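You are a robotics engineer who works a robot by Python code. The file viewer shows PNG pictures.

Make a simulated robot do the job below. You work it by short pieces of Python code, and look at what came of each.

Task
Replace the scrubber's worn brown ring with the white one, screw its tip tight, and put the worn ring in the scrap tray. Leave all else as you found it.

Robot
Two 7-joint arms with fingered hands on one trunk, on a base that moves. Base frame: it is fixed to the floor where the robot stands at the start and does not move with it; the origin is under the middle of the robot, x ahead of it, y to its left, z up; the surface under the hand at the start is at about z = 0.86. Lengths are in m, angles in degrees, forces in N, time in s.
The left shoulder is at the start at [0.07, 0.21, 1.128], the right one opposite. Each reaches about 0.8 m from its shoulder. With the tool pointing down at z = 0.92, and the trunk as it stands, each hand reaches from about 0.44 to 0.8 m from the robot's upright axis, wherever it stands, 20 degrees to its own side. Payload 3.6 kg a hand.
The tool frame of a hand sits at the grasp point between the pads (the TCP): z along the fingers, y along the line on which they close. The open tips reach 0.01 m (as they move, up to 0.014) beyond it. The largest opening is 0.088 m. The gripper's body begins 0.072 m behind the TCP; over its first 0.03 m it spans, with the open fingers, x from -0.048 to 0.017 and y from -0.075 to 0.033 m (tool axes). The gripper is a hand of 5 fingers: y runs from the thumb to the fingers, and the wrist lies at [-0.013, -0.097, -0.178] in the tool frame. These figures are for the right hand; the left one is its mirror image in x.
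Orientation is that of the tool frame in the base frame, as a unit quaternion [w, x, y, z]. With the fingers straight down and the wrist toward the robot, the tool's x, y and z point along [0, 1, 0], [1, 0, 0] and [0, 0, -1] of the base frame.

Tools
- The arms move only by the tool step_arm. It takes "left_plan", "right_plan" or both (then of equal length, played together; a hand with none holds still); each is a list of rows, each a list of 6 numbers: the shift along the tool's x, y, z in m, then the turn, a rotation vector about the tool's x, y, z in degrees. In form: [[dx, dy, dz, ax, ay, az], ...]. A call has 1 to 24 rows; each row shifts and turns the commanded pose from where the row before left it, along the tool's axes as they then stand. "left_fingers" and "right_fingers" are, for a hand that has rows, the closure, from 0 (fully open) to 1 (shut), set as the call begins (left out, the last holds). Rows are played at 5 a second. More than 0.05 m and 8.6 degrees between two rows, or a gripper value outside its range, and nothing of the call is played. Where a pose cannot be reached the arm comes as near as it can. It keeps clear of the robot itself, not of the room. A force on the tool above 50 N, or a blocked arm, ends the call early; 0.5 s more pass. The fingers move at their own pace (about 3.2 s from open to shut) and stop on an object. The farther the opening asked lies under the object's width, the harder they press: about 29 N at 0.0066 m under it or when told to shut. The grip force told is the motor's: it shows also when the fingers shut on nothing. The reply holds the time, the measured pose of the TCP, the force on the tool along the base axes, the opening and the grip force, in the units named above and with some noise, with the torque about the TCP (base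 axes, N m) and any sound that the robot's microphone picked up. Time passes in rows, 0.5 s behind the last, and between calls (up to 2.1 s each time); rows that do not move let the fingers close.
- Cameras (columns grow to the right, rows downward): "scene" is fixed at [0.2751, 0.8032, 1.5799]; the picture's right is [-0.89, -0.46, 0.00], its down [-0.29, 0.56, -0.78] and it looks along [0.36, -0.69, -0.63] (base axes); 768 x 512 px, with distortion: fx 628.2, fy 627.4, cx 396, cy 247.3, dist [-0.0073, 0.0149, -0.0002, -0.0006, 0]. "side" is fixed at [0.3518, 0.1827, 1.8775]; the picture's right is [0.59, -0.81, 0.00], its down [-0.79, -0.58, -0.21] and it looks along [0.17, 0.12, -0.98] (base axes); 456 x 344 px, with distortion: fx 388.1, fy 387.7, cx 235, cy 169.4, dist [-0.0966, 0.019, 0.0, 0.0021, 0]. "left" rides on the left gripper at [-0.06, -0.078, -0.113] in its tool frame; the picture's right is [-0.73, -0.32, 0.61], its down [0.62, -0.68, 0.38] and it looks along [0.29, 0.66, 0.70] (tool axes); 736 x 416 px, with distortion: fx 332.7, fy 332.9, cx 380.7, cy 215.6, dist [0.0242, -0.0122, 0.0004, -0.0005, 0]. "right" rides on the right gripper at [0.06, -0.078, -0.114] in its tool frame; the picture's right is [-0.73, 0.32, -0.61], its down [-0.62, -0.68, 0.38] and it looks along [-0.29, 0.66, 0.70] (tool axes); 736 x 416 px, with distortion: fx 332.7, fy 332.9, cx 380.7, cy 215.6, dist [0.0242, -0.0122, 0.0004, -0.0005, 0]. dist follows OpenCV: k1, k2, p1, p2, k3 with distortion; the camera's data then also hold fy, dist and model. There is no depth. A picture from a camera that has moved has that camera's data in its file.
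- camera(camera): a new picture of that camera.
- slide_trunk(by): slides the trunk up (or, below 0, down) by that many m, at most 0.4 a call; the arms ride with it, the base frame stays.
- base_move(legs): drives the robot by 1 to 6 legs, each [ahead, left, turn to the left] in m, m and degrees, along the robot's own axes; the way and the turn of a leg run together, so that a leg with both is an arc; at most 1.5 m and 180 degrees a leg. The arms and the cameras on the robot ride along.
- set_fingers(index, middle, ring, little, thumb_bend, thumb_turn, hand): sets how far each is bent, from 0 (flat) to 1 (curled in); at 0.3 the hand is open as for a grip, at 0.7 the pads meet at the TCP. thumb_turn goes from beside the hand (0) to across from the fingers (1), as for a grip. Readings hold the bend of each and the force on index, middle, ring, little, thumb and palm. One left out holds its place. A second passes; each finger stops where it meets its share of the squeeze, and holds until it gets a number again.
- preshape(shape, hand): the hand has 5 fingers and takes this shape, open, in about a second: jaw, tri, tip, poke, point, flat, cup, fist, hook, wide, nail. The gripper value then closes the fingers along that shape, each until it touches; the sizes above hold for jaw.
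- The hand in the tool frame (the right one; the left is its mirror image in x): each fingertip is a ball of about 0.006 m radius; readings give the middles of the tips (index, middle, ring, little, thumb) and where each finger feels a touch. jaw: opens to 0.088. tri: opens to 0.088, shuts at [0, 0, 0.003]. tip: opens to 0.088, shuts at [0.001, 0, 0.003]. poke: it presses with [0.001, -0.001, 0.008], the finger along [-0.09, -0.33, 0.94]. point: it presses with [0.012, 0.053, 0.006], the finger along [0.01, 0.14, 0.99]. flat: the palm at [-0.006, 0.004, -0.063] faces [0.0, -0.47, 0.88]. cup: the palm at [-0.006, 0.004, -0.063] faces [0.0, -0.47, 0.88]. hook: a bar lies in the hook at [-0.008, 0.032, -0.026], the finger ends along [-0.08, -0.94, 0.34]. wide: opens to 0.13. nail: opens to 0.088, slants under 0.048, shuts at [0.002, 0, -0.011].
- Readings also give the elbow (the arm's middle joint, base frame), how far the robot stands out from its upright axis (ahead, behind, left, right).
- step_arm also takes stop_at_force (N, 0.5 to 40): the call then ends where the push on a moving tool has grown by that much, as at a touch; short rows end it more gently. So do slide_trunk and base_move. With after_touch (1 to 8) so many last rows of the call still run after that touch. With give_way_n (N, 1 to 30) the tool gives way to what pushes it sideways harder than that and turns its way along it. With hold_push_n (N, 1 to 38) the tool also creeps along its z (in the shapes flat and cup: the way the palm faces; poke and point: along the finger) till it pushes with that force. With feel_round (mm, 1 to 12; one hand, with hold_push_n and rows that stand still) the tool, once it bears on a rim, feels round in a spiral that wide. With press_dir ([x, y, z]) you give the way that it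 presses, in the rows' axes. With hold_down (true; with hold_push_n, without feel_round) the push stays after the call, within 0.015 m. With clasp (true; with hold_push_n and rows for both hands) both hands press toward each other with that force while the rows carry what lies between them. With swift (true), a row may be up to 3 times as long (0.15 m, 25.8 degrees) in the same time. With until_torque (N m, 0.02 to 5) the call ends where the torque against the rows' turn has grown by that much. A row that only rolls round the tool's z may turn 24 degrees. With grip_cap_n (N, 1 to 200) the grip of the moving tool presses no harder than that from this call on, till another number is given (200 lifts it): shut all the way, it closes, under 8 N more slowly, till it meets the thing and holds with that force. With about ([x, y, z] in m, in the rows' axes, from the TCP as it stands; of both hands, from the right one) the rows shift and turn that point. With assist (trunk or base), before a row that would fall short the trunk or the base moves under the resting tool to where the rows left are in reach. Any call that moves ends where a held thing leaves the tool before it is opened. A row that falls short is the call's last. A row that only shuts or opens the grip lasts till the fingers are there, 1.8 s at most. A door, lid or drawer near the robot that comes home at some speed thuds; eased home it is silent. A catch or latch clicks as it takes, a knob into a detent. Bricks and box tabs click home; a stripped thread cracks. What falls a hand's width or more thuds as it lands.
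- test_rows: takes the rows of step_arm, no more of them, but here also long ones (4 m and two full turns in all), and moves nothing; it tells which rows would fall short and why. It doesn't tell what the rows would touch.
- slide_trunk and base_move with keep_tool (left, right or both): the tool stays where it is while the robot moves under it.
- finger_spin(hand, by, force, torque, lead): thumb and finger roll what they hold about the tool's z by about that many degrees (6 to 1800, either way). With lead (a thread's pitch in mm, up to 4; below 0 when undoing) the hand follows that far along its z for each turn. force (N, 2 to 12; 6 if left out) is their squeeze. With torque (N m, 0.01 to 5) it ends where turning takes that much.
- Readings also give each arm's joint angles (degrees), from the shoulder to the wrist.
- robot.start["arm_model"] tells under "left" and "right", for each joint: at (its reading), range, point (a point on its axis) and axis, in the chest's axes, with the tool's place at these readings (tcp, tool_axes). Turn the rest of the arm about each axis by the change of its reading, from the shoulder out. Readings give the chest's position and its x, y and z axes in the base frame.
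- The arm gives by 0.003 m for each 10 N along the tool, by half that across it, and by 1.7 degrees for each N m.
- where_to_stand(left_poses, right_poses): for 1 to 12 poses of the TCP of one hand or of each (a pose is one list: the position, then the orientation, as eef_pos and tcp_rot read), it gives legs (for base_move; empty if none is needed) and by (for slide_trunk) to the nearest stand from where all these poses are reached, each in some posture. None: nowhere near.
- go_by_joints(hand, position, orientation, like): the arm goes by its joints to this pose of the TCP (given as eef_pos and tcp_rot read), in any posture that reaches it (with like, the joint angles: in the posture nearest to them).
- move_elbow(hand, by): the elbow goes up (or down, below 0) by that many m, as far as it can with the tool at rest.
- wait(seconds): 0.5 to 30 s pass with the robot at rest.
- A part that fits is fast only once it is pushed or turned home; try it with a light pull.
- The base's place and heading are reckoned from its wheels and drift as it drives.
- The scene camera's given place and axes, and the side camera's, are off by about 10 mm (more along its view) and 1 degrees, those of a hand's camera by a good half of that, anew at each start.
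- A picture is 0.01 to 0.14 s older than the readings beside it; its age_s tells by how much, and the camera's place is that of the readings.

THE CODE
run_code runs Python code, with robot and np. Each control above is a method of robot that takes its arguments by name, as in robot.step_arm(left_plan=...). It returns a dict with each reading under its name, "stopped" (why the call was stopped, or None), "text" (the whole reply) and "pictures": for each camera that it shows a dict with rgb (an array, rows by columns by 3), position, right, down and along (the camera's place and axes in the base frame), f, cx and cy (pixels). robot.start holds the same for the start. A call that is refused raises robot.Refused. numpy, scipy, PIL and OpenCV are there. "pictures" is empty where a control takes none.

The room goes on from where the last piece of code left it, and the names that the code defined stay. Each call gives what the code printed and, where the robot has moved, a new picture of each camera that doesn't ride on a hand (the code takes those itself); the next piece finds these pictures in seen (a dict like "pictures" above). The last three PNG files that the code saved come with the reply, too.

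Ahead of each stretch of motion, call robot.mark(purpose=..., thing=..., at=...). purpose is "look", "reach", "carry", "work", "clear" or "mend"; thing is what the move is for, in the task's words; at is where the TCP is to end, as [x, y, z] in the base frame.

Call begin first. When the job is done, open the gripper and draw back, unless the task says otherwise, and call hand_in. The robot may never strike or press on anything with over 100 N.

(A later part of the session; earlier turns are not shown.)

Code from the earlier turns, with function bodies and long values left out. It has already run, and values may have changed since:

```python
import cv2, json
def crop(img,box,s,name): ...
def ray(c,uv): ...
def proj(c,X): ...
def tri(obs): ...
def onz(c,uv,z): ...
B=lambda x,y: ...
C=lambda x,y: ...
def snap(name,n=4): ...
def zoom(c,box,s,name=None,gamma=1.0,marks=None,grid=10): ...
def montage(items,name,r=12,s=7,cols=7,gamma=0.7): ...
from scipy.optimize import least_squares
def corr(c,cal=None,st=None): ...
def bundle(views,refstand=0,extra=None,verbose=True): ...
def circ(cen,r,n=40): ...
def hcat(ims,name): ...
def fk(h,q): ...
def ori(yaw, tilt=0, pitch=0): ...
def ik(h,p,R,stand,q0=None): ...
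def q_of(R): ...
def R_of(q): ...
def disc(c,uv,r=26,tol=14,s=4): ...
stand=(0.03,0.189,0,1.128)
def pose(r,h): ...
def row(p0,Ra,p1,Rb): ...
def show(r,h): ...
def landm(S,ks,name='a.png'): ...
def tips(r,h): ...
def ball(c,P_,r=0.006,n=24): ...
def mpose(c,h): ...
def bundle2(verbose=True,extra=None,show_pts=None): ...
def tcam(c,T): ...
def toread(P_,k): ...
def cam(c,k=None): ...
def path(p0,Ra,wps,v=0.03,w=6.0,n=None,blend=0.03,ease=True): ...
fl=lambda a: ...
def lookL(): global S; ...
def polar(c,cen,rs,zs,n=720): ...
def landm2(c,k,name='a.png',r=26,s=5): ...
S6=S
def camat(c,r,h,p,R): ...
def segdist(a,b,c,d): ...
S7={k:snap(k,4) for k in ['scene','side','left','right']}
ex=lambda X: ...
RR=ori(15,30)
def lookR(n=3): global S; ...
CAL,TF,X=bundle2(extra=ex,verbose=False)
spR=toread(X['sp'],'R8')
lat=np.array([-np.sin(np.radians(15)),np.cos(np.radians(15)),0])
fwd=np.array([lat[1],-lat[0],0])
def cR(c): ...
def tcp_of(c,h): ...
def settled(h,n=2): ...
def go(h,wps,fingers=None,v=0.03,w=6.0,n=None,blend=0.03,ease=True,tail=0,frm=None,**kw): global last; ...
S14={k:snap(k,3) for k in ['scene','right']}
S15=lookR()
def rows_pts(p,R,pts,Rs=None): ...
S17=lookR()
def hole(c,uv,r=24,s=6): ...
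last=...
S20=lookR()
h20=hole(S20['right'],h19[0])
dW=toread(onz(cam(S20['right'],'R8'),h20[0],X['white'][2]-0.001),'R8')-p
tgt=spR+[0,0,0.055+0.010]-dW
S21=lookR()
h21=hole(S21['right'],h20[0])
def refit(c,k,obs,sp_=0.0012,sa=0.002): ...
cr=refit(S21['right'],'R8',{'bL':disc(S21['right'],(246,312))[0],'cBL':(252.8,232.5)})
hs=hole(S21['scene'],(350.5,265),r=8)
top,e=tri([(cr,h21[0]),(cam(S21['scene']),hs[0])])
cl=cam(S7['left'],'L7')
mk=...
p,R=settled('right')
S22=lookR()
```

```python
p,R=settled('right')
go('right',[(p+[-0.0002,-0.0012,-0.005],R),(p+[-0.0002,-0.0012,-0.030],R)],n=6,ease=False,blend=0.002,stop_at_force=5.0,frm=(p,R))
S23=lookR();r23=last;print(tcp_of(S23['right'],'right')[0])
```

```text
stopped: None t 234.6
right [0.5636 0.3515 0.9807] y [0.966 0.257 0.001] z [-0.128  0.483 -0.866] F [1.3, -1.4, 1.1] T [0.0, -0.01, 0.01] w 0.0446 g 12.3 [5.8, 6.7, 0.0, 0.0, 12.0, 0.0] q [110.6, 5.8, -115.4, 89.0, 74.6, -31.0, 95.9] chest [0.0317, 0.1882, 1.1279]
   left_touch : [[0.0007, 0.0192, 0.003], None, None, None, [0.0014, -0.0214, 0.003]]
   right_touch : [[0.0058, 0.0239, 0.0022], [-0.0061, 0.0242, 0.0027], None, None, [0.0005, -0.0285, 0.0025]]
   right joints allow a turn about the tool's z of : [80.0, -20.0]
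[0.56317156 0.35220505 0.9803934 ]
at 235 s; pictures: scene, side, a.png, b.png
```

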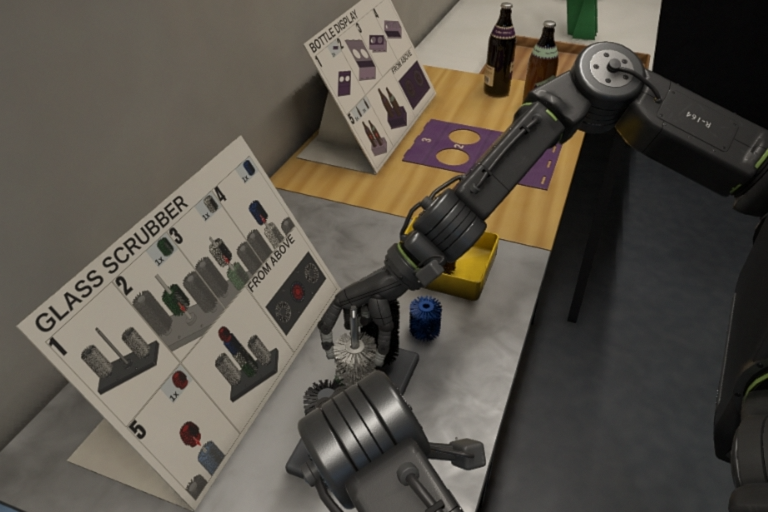

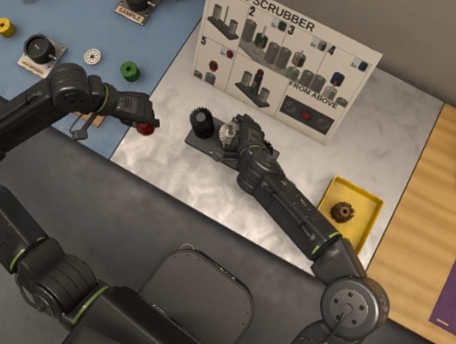

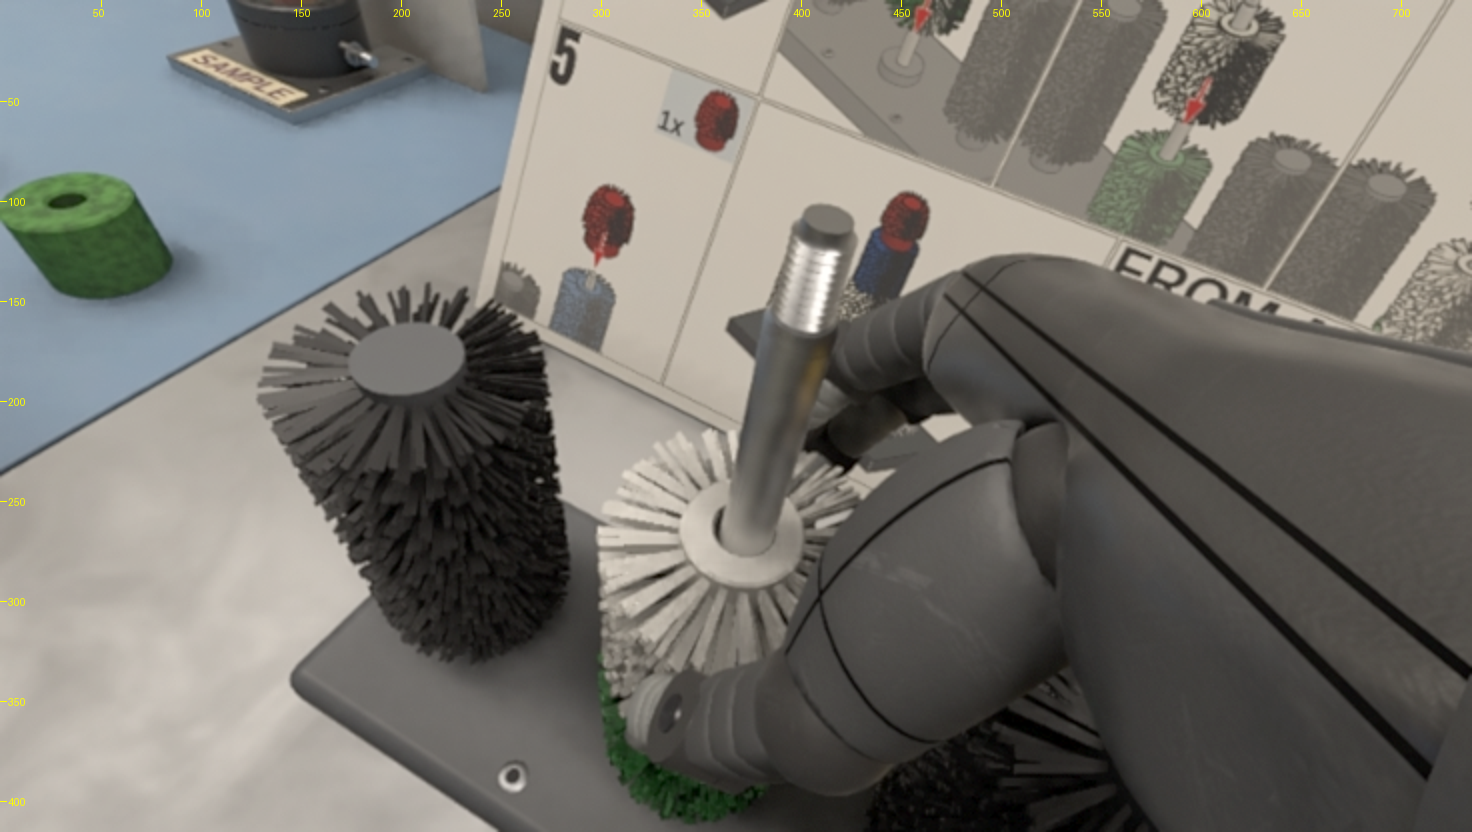

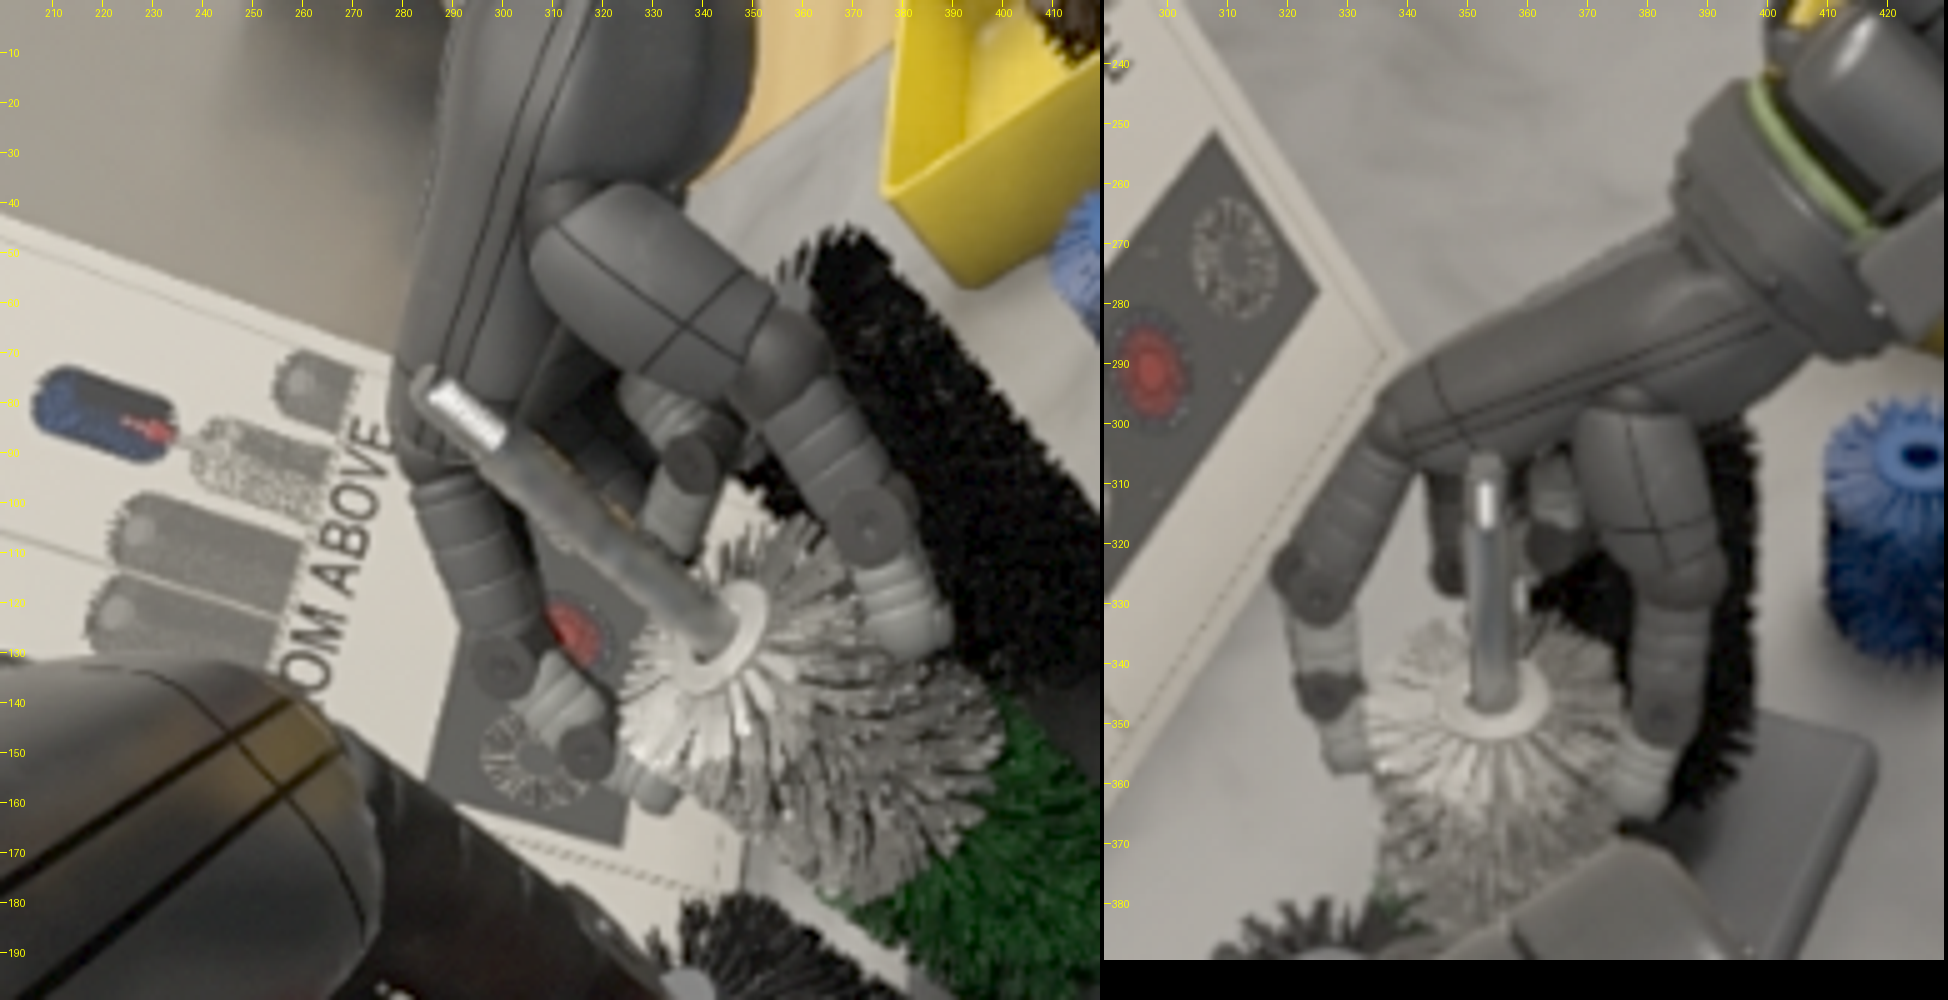

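```python
robot.mark(purpose='clear',thing='white ring',at=fl(pose(last,'right')[0]))
last=robot.step_arm(right_plan=[[0]*6],right_fingers=0.18);show(last,'right')
bl,e=tri([(cam(S14['right'],'R8'),hole(S14['right'],(362,258))[0]),(cam(S15['scene']),hole(S15['scene'],(425.5,305.2),r=7)[0]),(cam(S17['right'],'R8'),(81.5,187.5))]);print(bl,e)
gB2=np.array([bl[0],bl[1],0.896])-0.0014*lat+[0.0004,0.0004,0]
robot.mark(purpose='reach',thing='blue ring',at=fl(gB2))
p,R=settled('right')
go('right',[(p+[0,0,0.06],RR),([gB2[0],gB2[1],1.04],RR),(gB2+[0,0,0.05],RR),(gB2,RR)],v=0.025,blend=0.035,frm=(p,R))
S24=lookR();r24=last;h24=hole(S24['right'],(368,258));print(h24)
p,R=tcp_of(S24['right'],'right');d=toread(onz(cam(S24['right'],'R8'),h24[0],X['white'][2]-0.0005),'R8')-p;print(p,d@fwd,d@lat,d[2])
```

```text
stopped: None t 236.2
right [0.5638 0.3517 0.9804] y [0.966 0.257 0.001] z [-0.128  0.483 -0.866] F [-0.5, -0.4, -0.4] T [0.03, 0.01, -0.02] w 0.0722 g 0.1 [0.0, 0.0, 0.0, 0.0, 0.0, 0.0] q [110.5, 5.8, -115.4, 88.9, 74.6, -30.9, 95.8] chest [0.0327, 0.1892, 1.1282]
   left_mean force : [0.02, -0.05, 0.13]
   left_touch : [[0.0011, 0.0191, 0.0034], None, None, None, [0.0011, -0.0215, 0.0033]]
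   right_mean force : [0.06, 0.08, -0.11]
   right joints allow a turn about the tool's z of : [80.0, -20.0]
[0.5452 0.1672 0.9144] [0.0005, 0.0011, 0.0008]
stopped: None t 240.9
right [0.5472 0.1662 0.8966] y [0.966 0.257 0.001] z [-0.128  0.483 -0.866] F [0.5, -0.1, -0.9] T [0.0, -0.02, 0.0] w 0.0722 g 0.0 [0.1, 0.0, 0.0, 0.1, 0.1, 0.0] q [101.2, 38.4, -119.4, 109.8, 55.5, -25.9, 90.8] chest [0.0319, 0.1876, 1.128]
   left_touch : [[-0.0002, 0.019, 0.004], None, None, None, [0.0009, -0.0216, 0.0032]]
   right joints allow a turn about the tool's z of : [130.0, -110.0]
((np.float64(369.55), np.float64(255.15)), (24.6, 30.3, 103))
[0.54572746 0.16577778 0.89531945] -0.0005696863950060358 0.0017727936592259828 0.02011627041913966
at 241 s; pictures: scene, side, a.png, b.png
```

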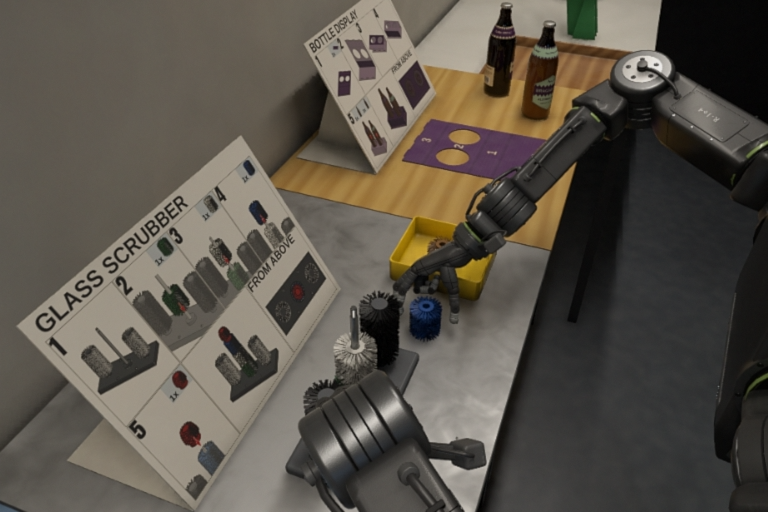

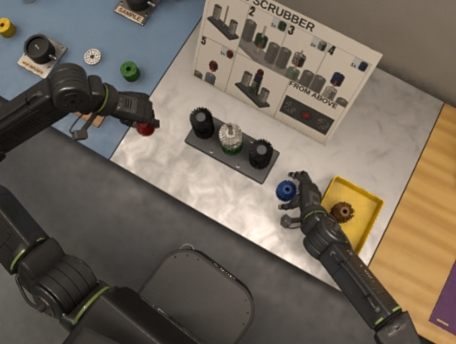

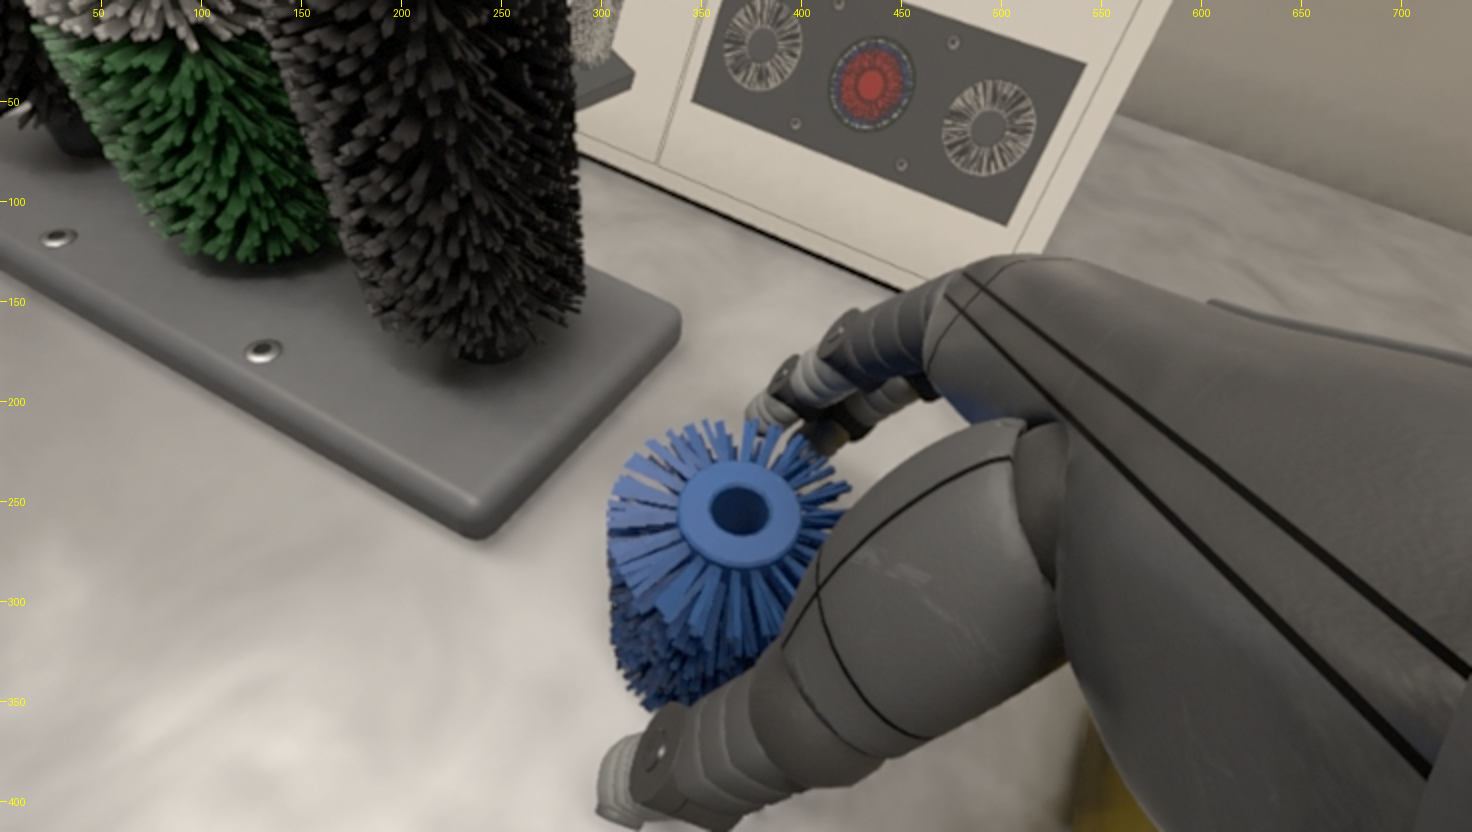

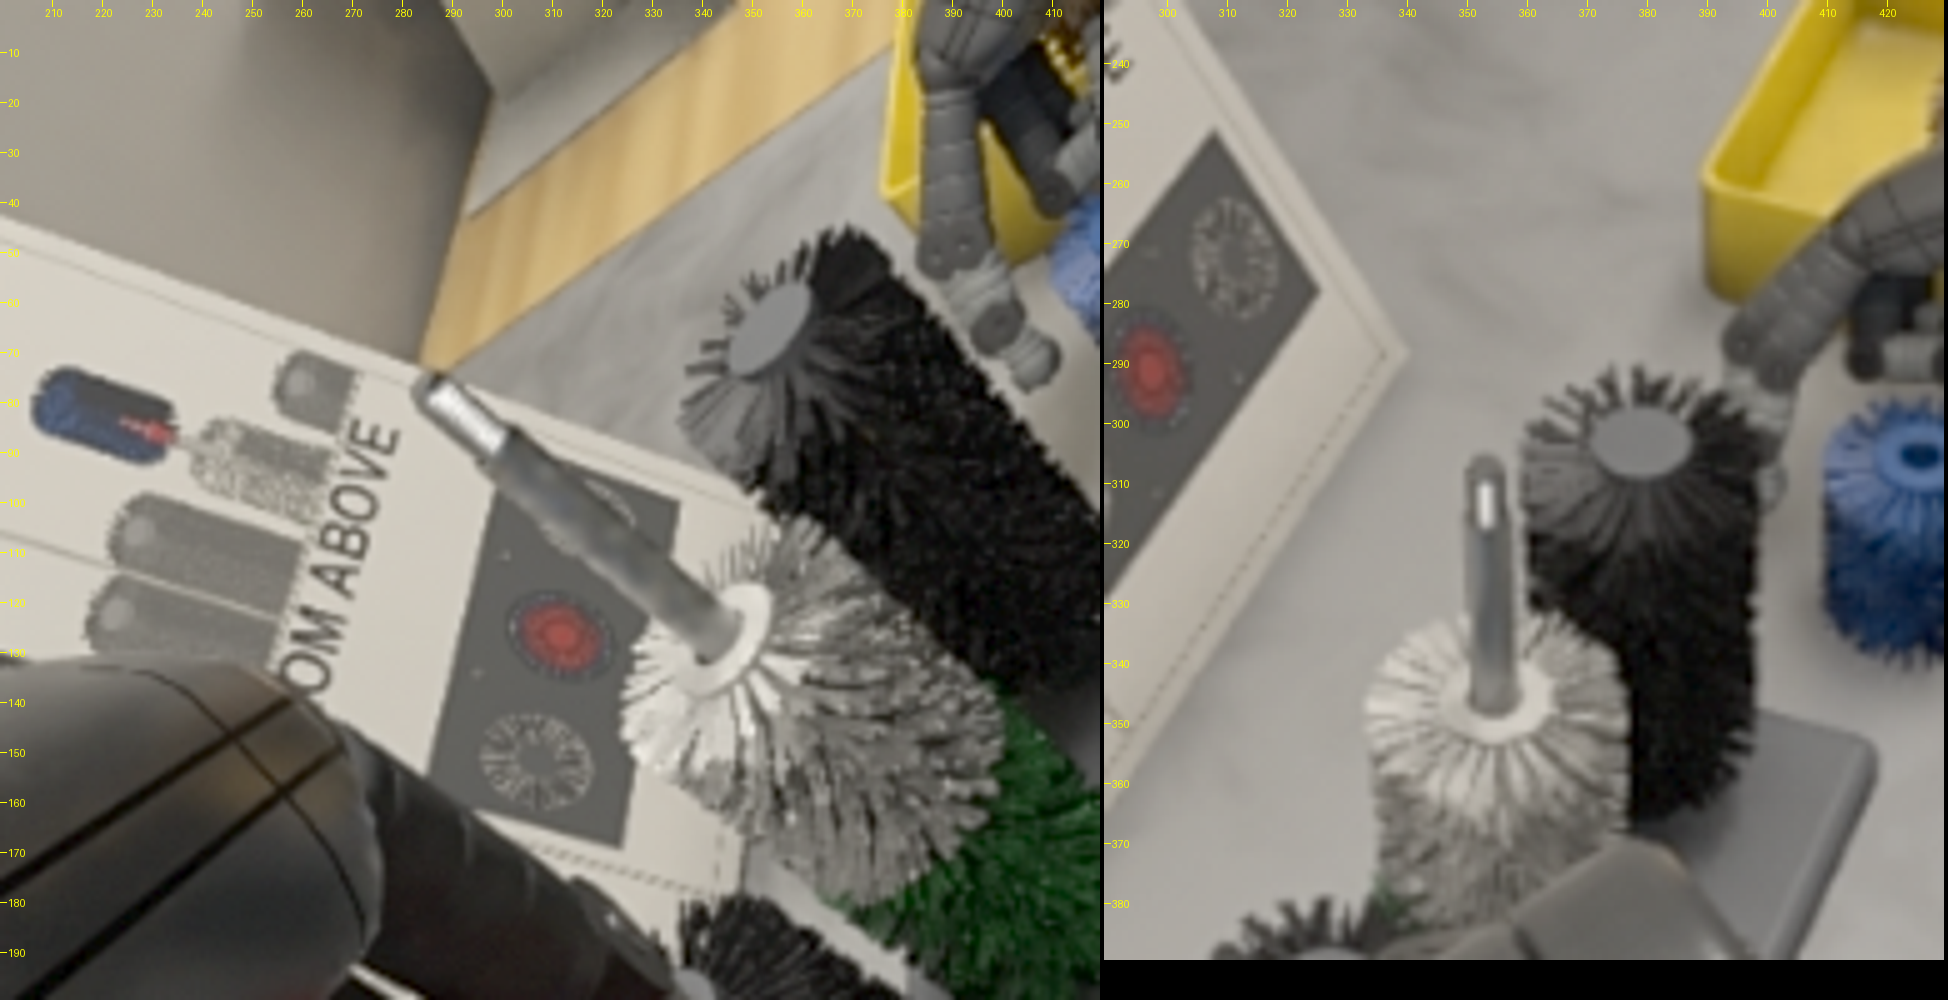

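```python
last=robot.step_arm(right_plan=[[0]*6],right_fingers=1.0);show(last,'right')
S25=snap('right',3);h25=hole(S25,h24[0]);print(h25)
p,R=tcp_of(S25,'right')
dB=toread(onz(cam(S25,'R8'),h25[0],X['white'][2]-0.001),'R8')-p;print(dB)
tgt=spR+[-0.0004,-0.0003,0.055+0.010]-dB;print(tgt)
if last['right_grasp_force']>8 and last['right_gripper_width']>0.035:
    robot.mark(purpose='carry',thing='blue ring',at=fl([tgt[0],tgt[1],1.031]))
    go('right',[(p+[0,0,0.17],R),([0.553,0.24,1.135],R),(tgt+[0,-0.003,0.028],R),(tgt,R)],v=0.028,blend=0.05,frm=(p,R))
S26={k:snap(k,3) for k in ['scene','left','right']};h26=hole(S26['right'],h25[0]);print(h26,tcp_of(S26['right'],'right')[0])
uv=proj(cam(S26['right'],'R8'),X['bL'])[0]
cr=refit(S26['right'],'R8',{'bL':disc(S26['right'],uv)[0]})
top,e=tri([(cr,h26[0]),(cam(S26['scene']),hole(S26['scene'],(350.5,265),r=8)[0])]);print(top,e,'offset',(top-X['sp']).round(4))
mk=np.vstack([circ(top-[0,0,dz],0.0238,48) for dz in (0.004,0.028,0.052)]+[[top-[0,0,z] for z in np.arange(0,0.13,0.005)]])
hcat([zoom(S26['left'],(180,0,340,130),6,None,0.7,proj(cl,mk)),zoom(S26['scene'],(315,245,390,340),9,None,0.7,proj(cam(S26['scene']),mk))],'a.png')
zoom(S26['right'],(180,180,500,416),4,'b.png',0.7,proj(cr,mk))
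```

```text
stopped: None t 243.1
right [0.5472 0.1662 0.8965] y [0.966 0.257 0.001] z [-0.128  0.483 -0.866] F [-0.5, 0.0, -0.5] T [-0.03, 0.05, -0.02] w 0.0417 g 11.9 [6.2, 5.8, 0.0, 0.1, 11.7, 0.0] q [101.2, 38.4, -119.4, 109.8, 55.5, -25.9, 90.8] chest [0.0319, 0.1876, 1.128]
   left_mean force : [-0.06, -0.17, -0.37]
   left_touch : [[-0.0005, 0.0199, 0.0041], None, None, None, [0.0014, -0.0214, 0.0037]]
   right_mean force : [-0.06, 0.1, 0.14]
   right_touch : [[0.0063, 0.0217, 0.0035], [-0.0059, 0.0213, 0.0039], None, None, [0.0003, -0.0256, 0.0038]]
   right joints allow a turn about the tool's z of : [130.0, -110.0]
((np.float64(368.51), np.float64(259.27)), (25.4, 30.7, 105))
[-0.00240366  0.0009546   0.01963928]
[0.56310112 0.35005631 1.10790976]
stopped: None t 247.7
right [0.5634 0.3494 1.1094] y [0.966 0.257 0.001] z [-0.128  0.483 -0.866] F [0.3, -0.4, 0.0] T [-0.03, 0.0, -0.01] w 0.0416 g 12.2 [6.2, 5.8, 0.1, 0.0, 11.8, 0.0] q [122.8, 7.3, -109.0, 84.0, 101.2, -39.0, 76.1] chest [0.0322, 0.1896, 1.1281]
   left_touch : [[0.0003, 0.019, 0.0039], None, None, None, [0.0008, -0.0211, 0.0028]]
   right_touch : [[0.0077, 0.0223, 0.0025], [-0.0055, 0.0222, 0.0033], None, None, [-0.0001, -0.026, 0.003]]
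   right joints allow a turn about the tool's z of : [60.0, -100.0]
((np.float64(369.34), np.float64(259.87)), (25.5, 30.9, 109)) [0.56333296 0.34858835 1.10856131]
refit [-0.2  0.7  0.3] [0.03 0.01 0.01] 0.3
[0.5607 0.3494 1.1278] [0.0002, 0.0002] offset [-0.0001 -0.0014  0.0657]
at 248 s; pictures: scene, side, a.png, b.png
```

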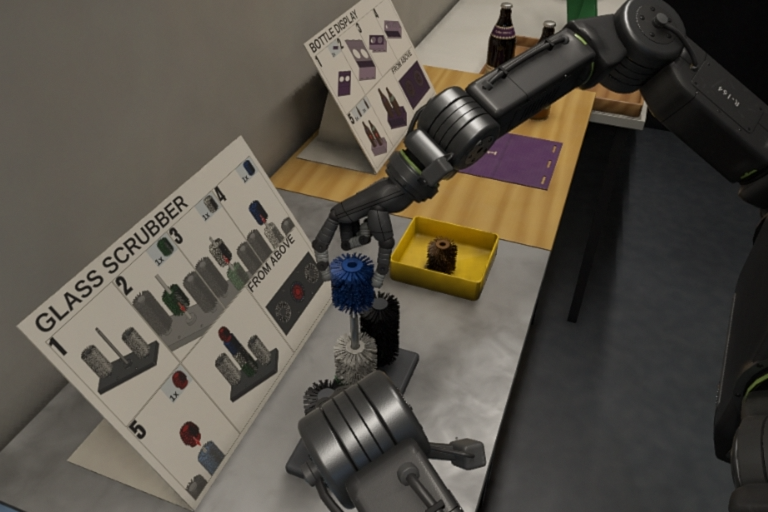

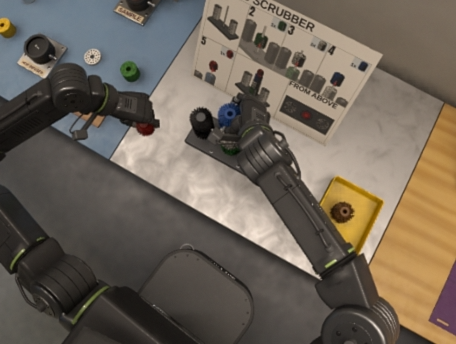

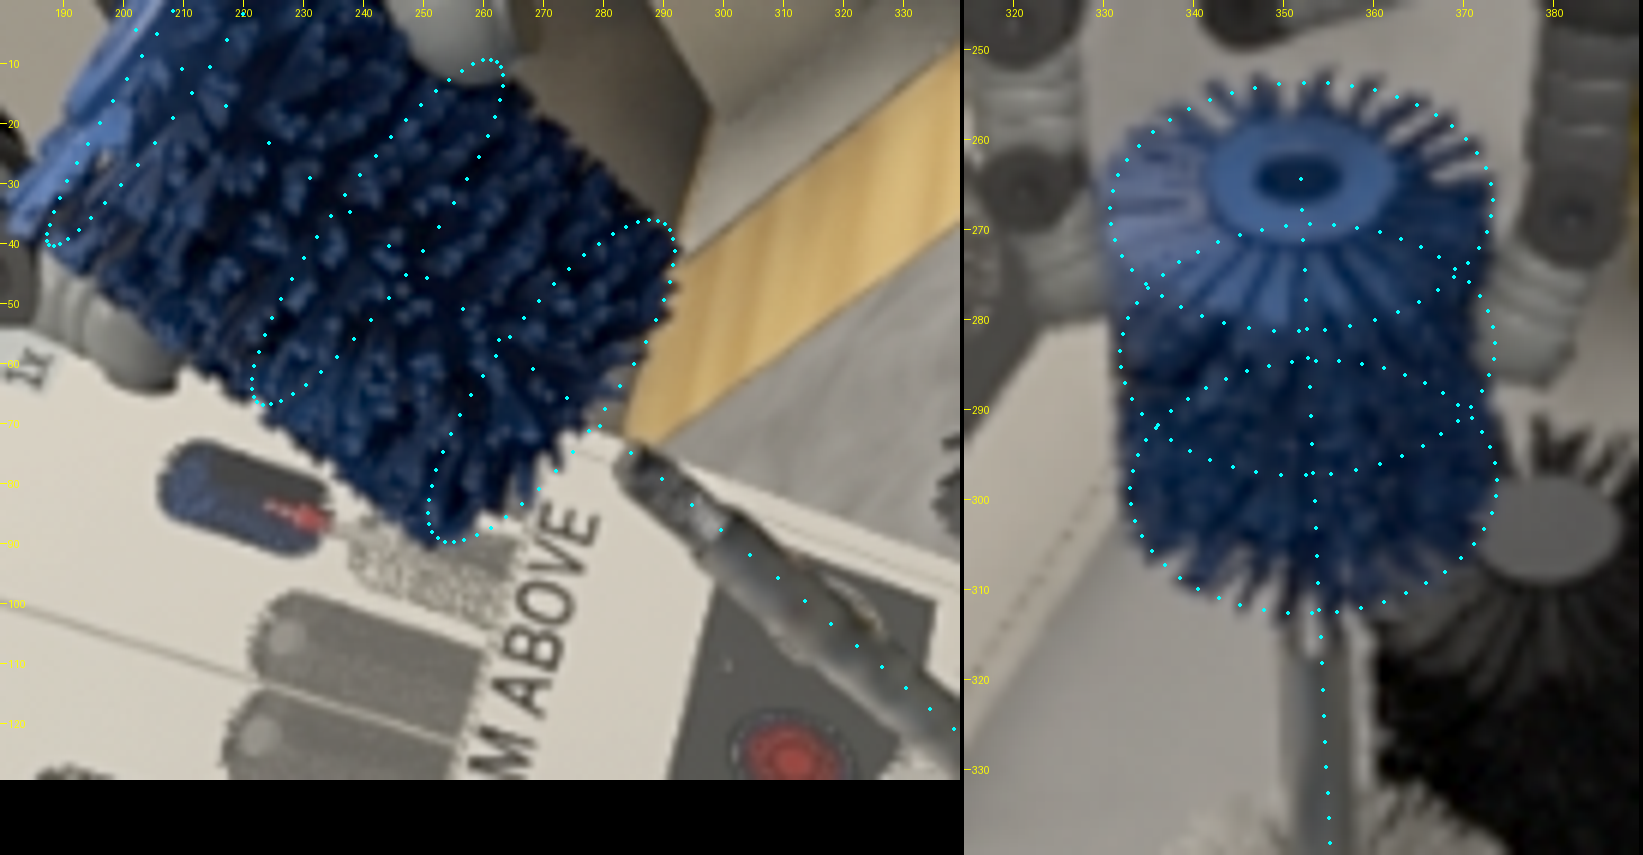

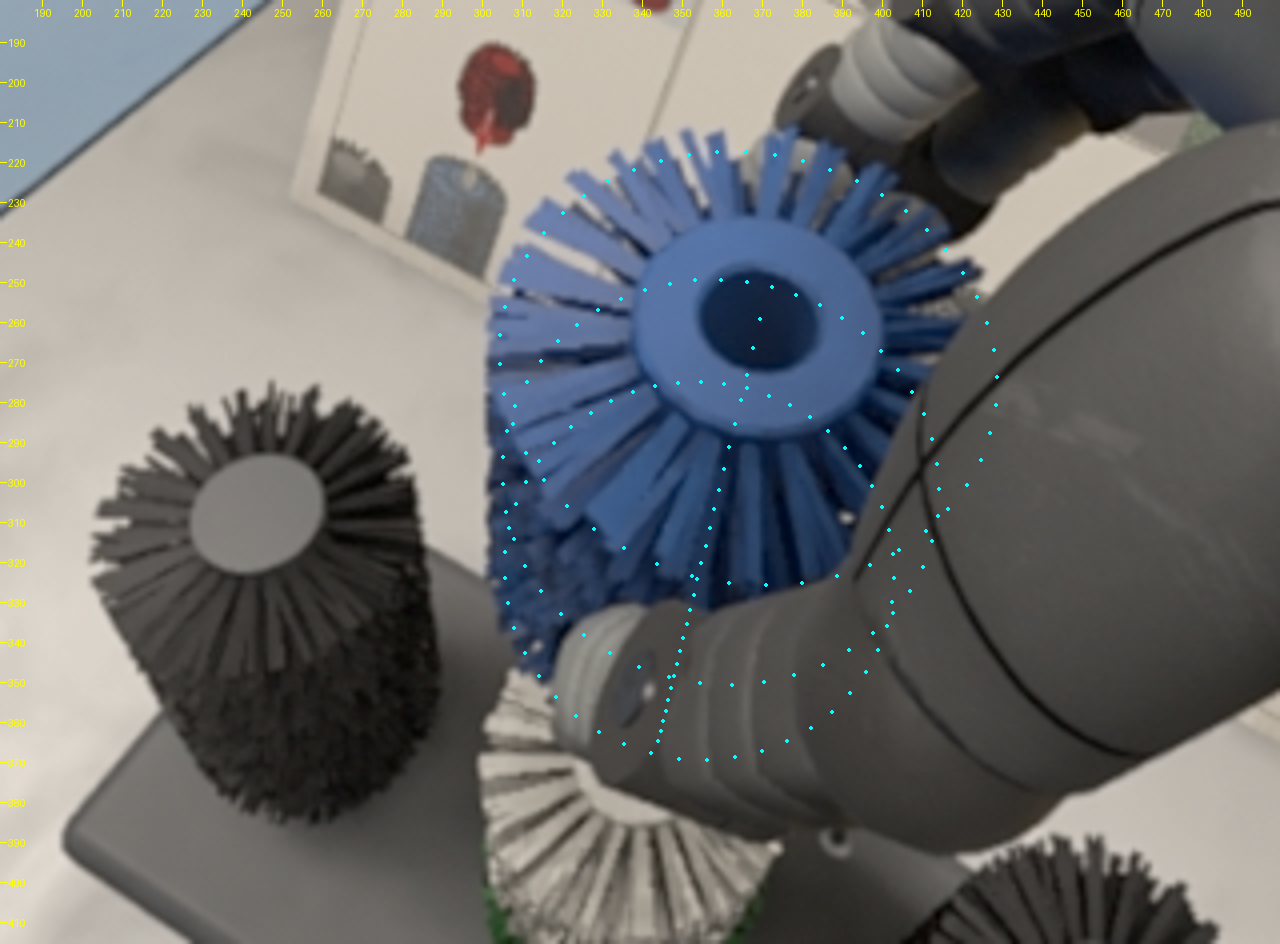

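```python
p,R=settled('right')
go('right',[(p+[0,0.0008,-0.006],R),(p+[0,0.0005,-0.079],R)],n=15,ease=False,blend=0.002,stop_at_force=4.0,frm=(p,R))
S27=lookR();r27=last;print(tcp_of(S27['right'],'right')[0])
hcat([zoom(S6['left'],(300,200,470,370),5,None,0.6),zoom(S27['left'],(300,200,470,370),5,None,0.6)],'c.png')
```

```text
stopped: None t 251.2
right [0.5636 0.3505 1.0331] y [0.966 0.257 0.001] z [-0.128  0.483 -0.866] F [1.6, -1.6, 1.6] T [-0.01, 0.0, 0.01] w 0.0409 g 11.8 [6.2, 5.5, 0.0, 0.0, 11.7, 0.1] q [119.8, 5.2, -117.6, 88.6, 89.5, -29.3, 88.4] chest [0.0324, 0.1894, 1.1278]
   left_touch : [[0.0, 0.019, 0.0027], None, None, None, [0.0013, -0.0212, 0.0028]]
   right_touch : [[0.0083, 0.0215, 0.002], [-0.0064, 0.0227, 0.0038], None, None, [0.0013, -0.0261, 0.0025]]
   right joints allow a turn about the tool's z of : [70.0, -100.0]
[0.56198076 0.34939224 1.03081563]
at 251 s; pictures: scene, side, a.png, b.png, c.png
```

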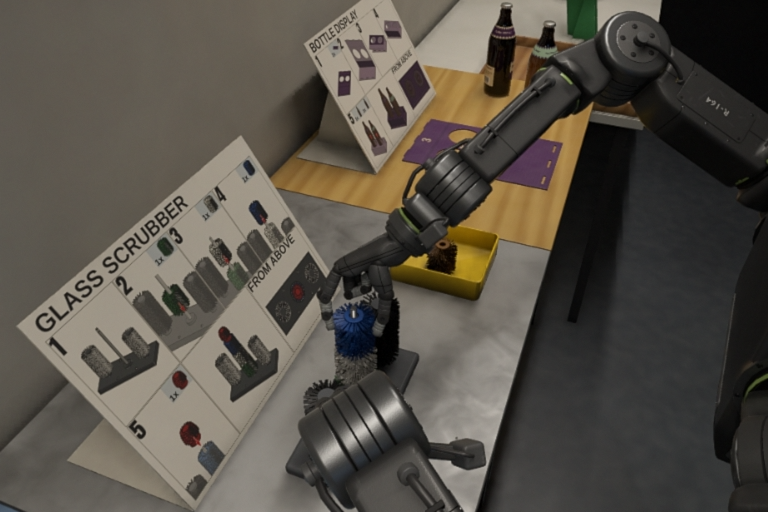

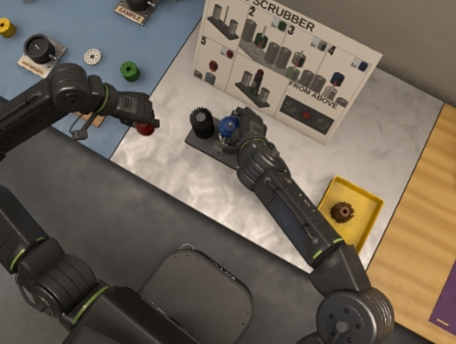

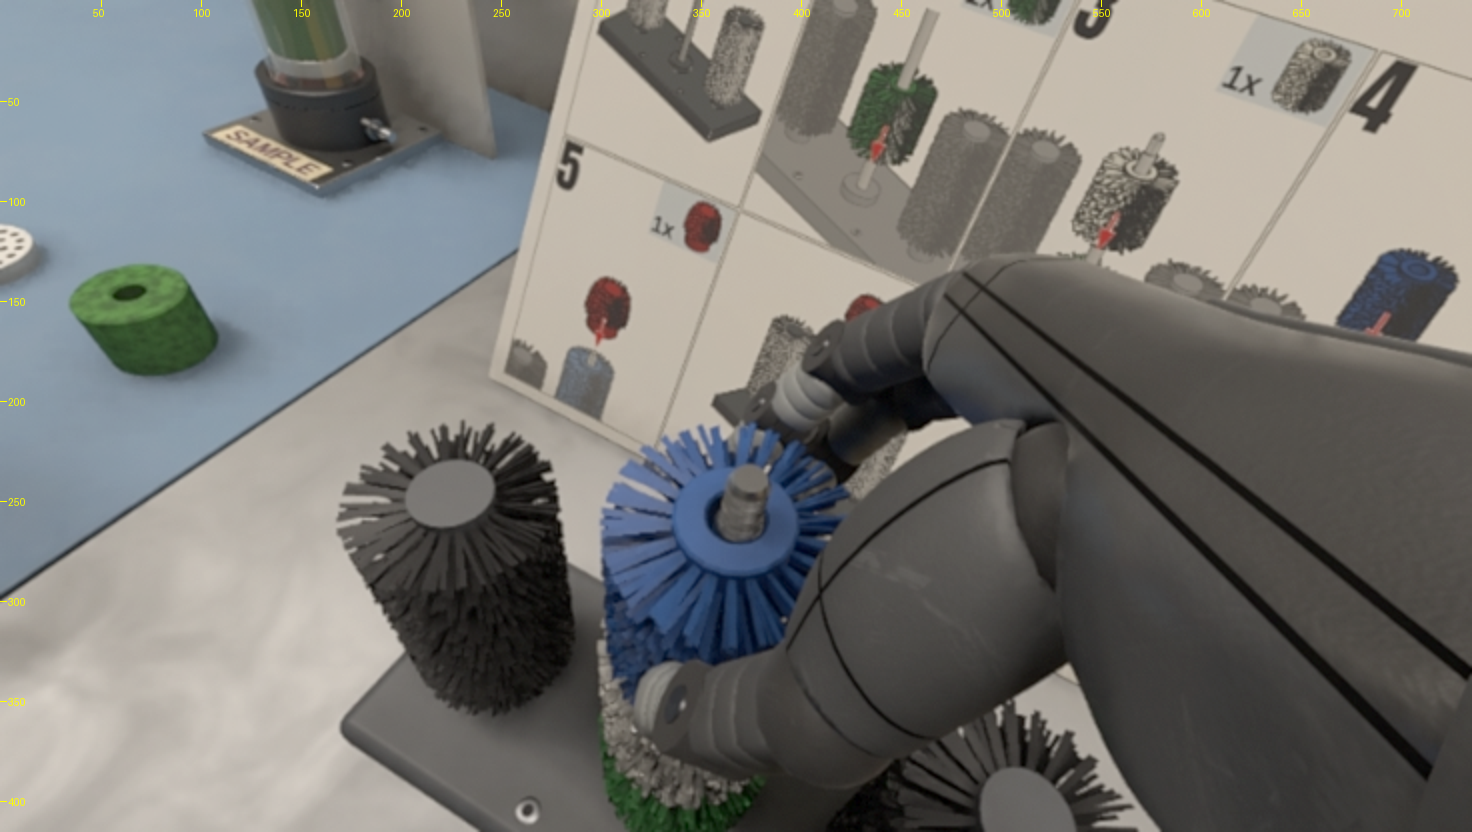

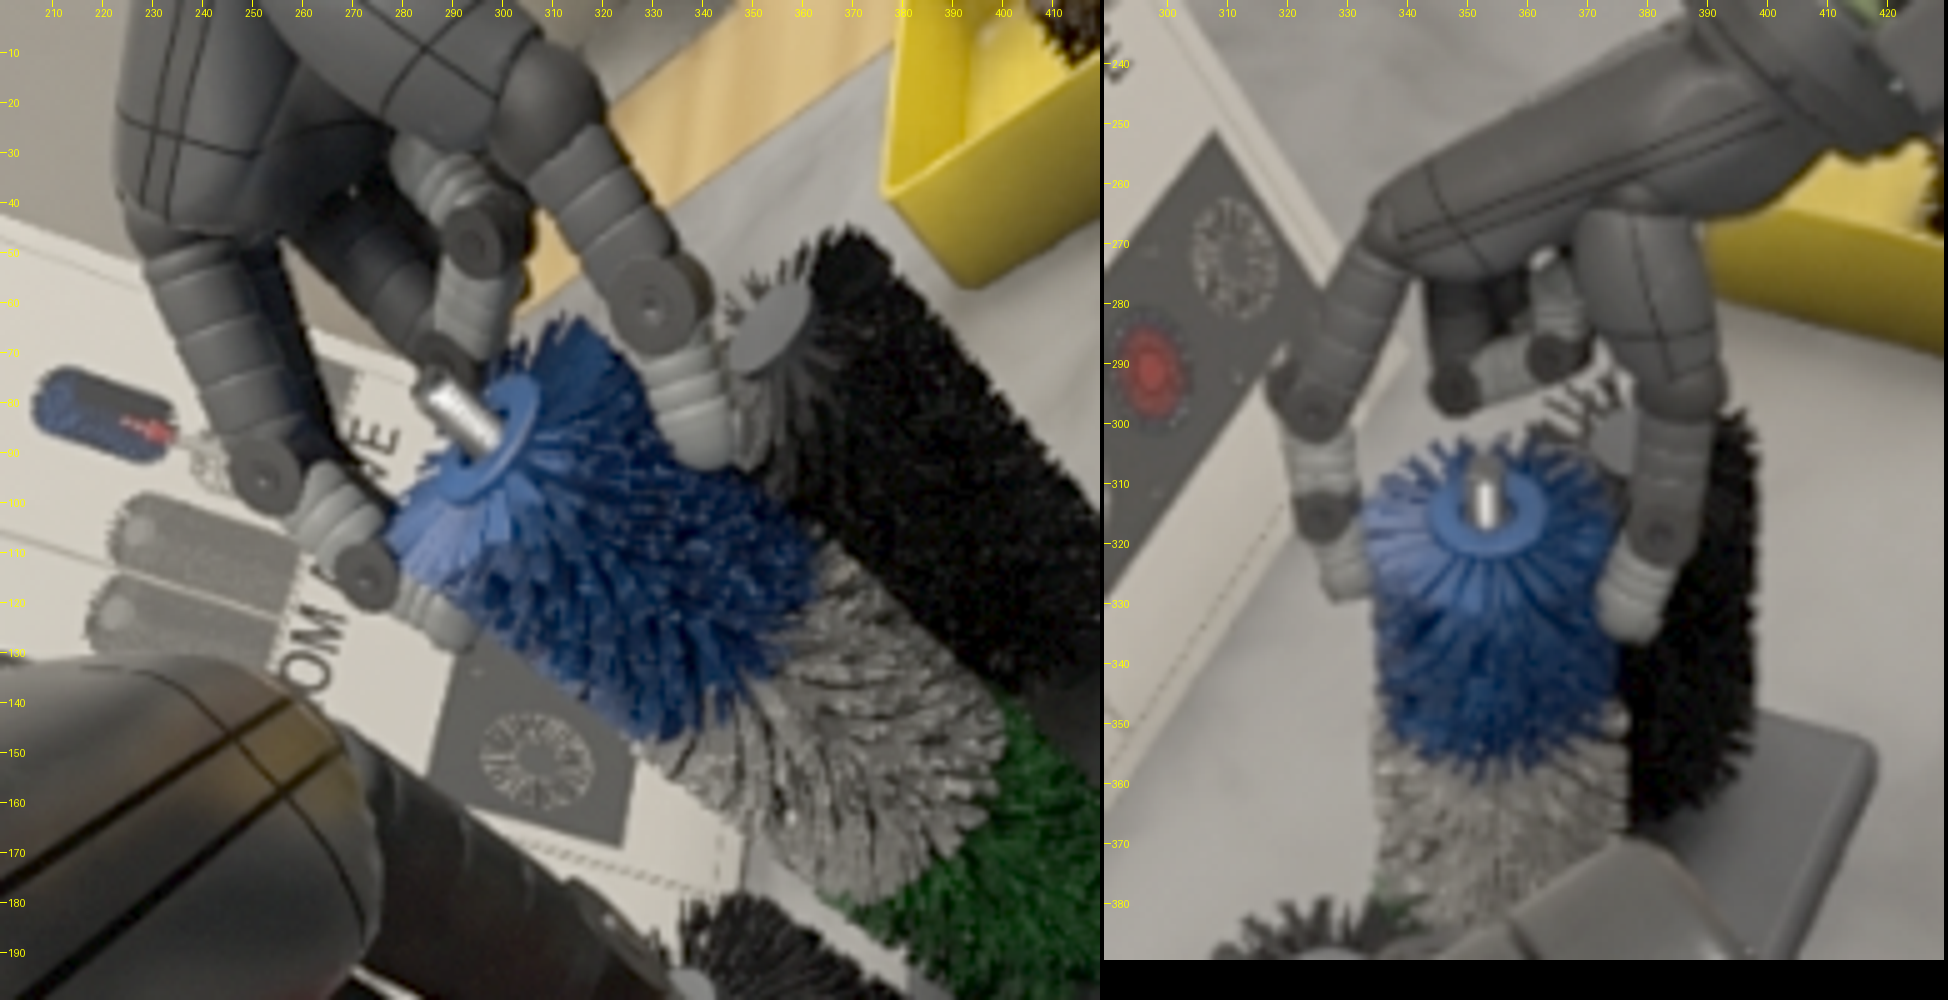

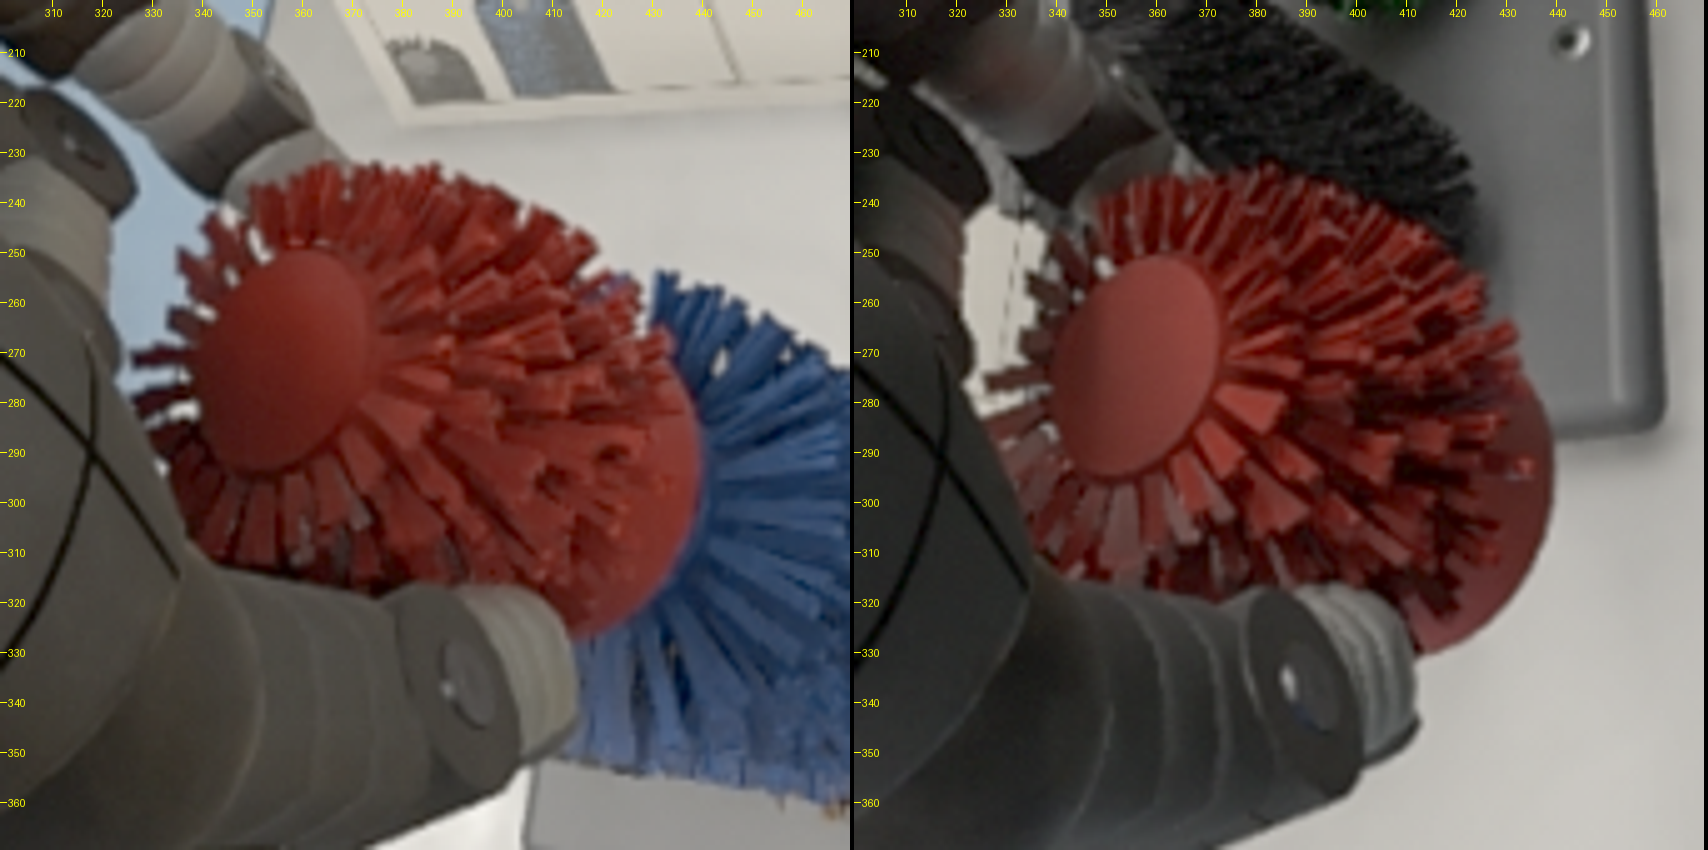

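```python
qr=last['right_joint angles']
for p_,yaw,tl in [([0.55,0.12,1.08],15,30),([0.52,0.13,1.10],30,30),([0.50,0.13,1.08],45,30),([0.53,0.14,1.04],45,40),([0.52,0.14,1.02],35,55),([0.53,0.15,1.03],55,35)]:
    q,e,el=ik('right',p_,ori(yaw,tl),stand,qr)
    c=camat(S27['right'],r27,'right',p_,ori(yaw,tl))
    print(p_,yaw,tl,q,e,c['position'].round(3),proj(c,[X['sp'],X['sp']+[0,0,0.05]]).round(0).tolist())
```

```text
[0.55, 0.12, 1.08] 15 30 [104.  49. -89. 108.  92. -53.  58.] 0.0 [0.482 0.091 1.202] [[90.0, 83.0], [46.0, -2.0]]
[0.52, 0.13, 1.1] 30 30 [104.  49. -86. 106. 107. -55.  38.] 0.0 [0.462 0.085 1.222] [[233.0, 86.0], [221.0, 21.0]]
[0.5, 0.13, 1.08] 45 30 [ 99.  48. -84. 104. 118. -58.  18.] 0.0 [0.456 0.071 1.202] [[325.0, 59.0], [327.0, -6.0]]
[0.53, 0.14, 1.04] 45 40 [ 86.  44. -77.  94. 121. -59.  11.] 0.0 [0.501 0.066 1.158] [[291.0, 44.0], [276.0, -35.0]]
[0.52, 0.14, 1.02] 35 55 [ 67.  47. -61. 100. 116. -53.  22.] 0.0 [0.495 0.048 1.126] [[256.0, 73.0], [222.0, 4.0]]
[0.53, 0.15, 1.03] 55 35 [ 90.  39. -82.  88. 125. -62.  -1.] 0.0 [0.505 0.078 1.15 ] [[342.0, 19.0], [341.0, -68.0]]
at 251 s; pictures: none, as the robot has not moved
```

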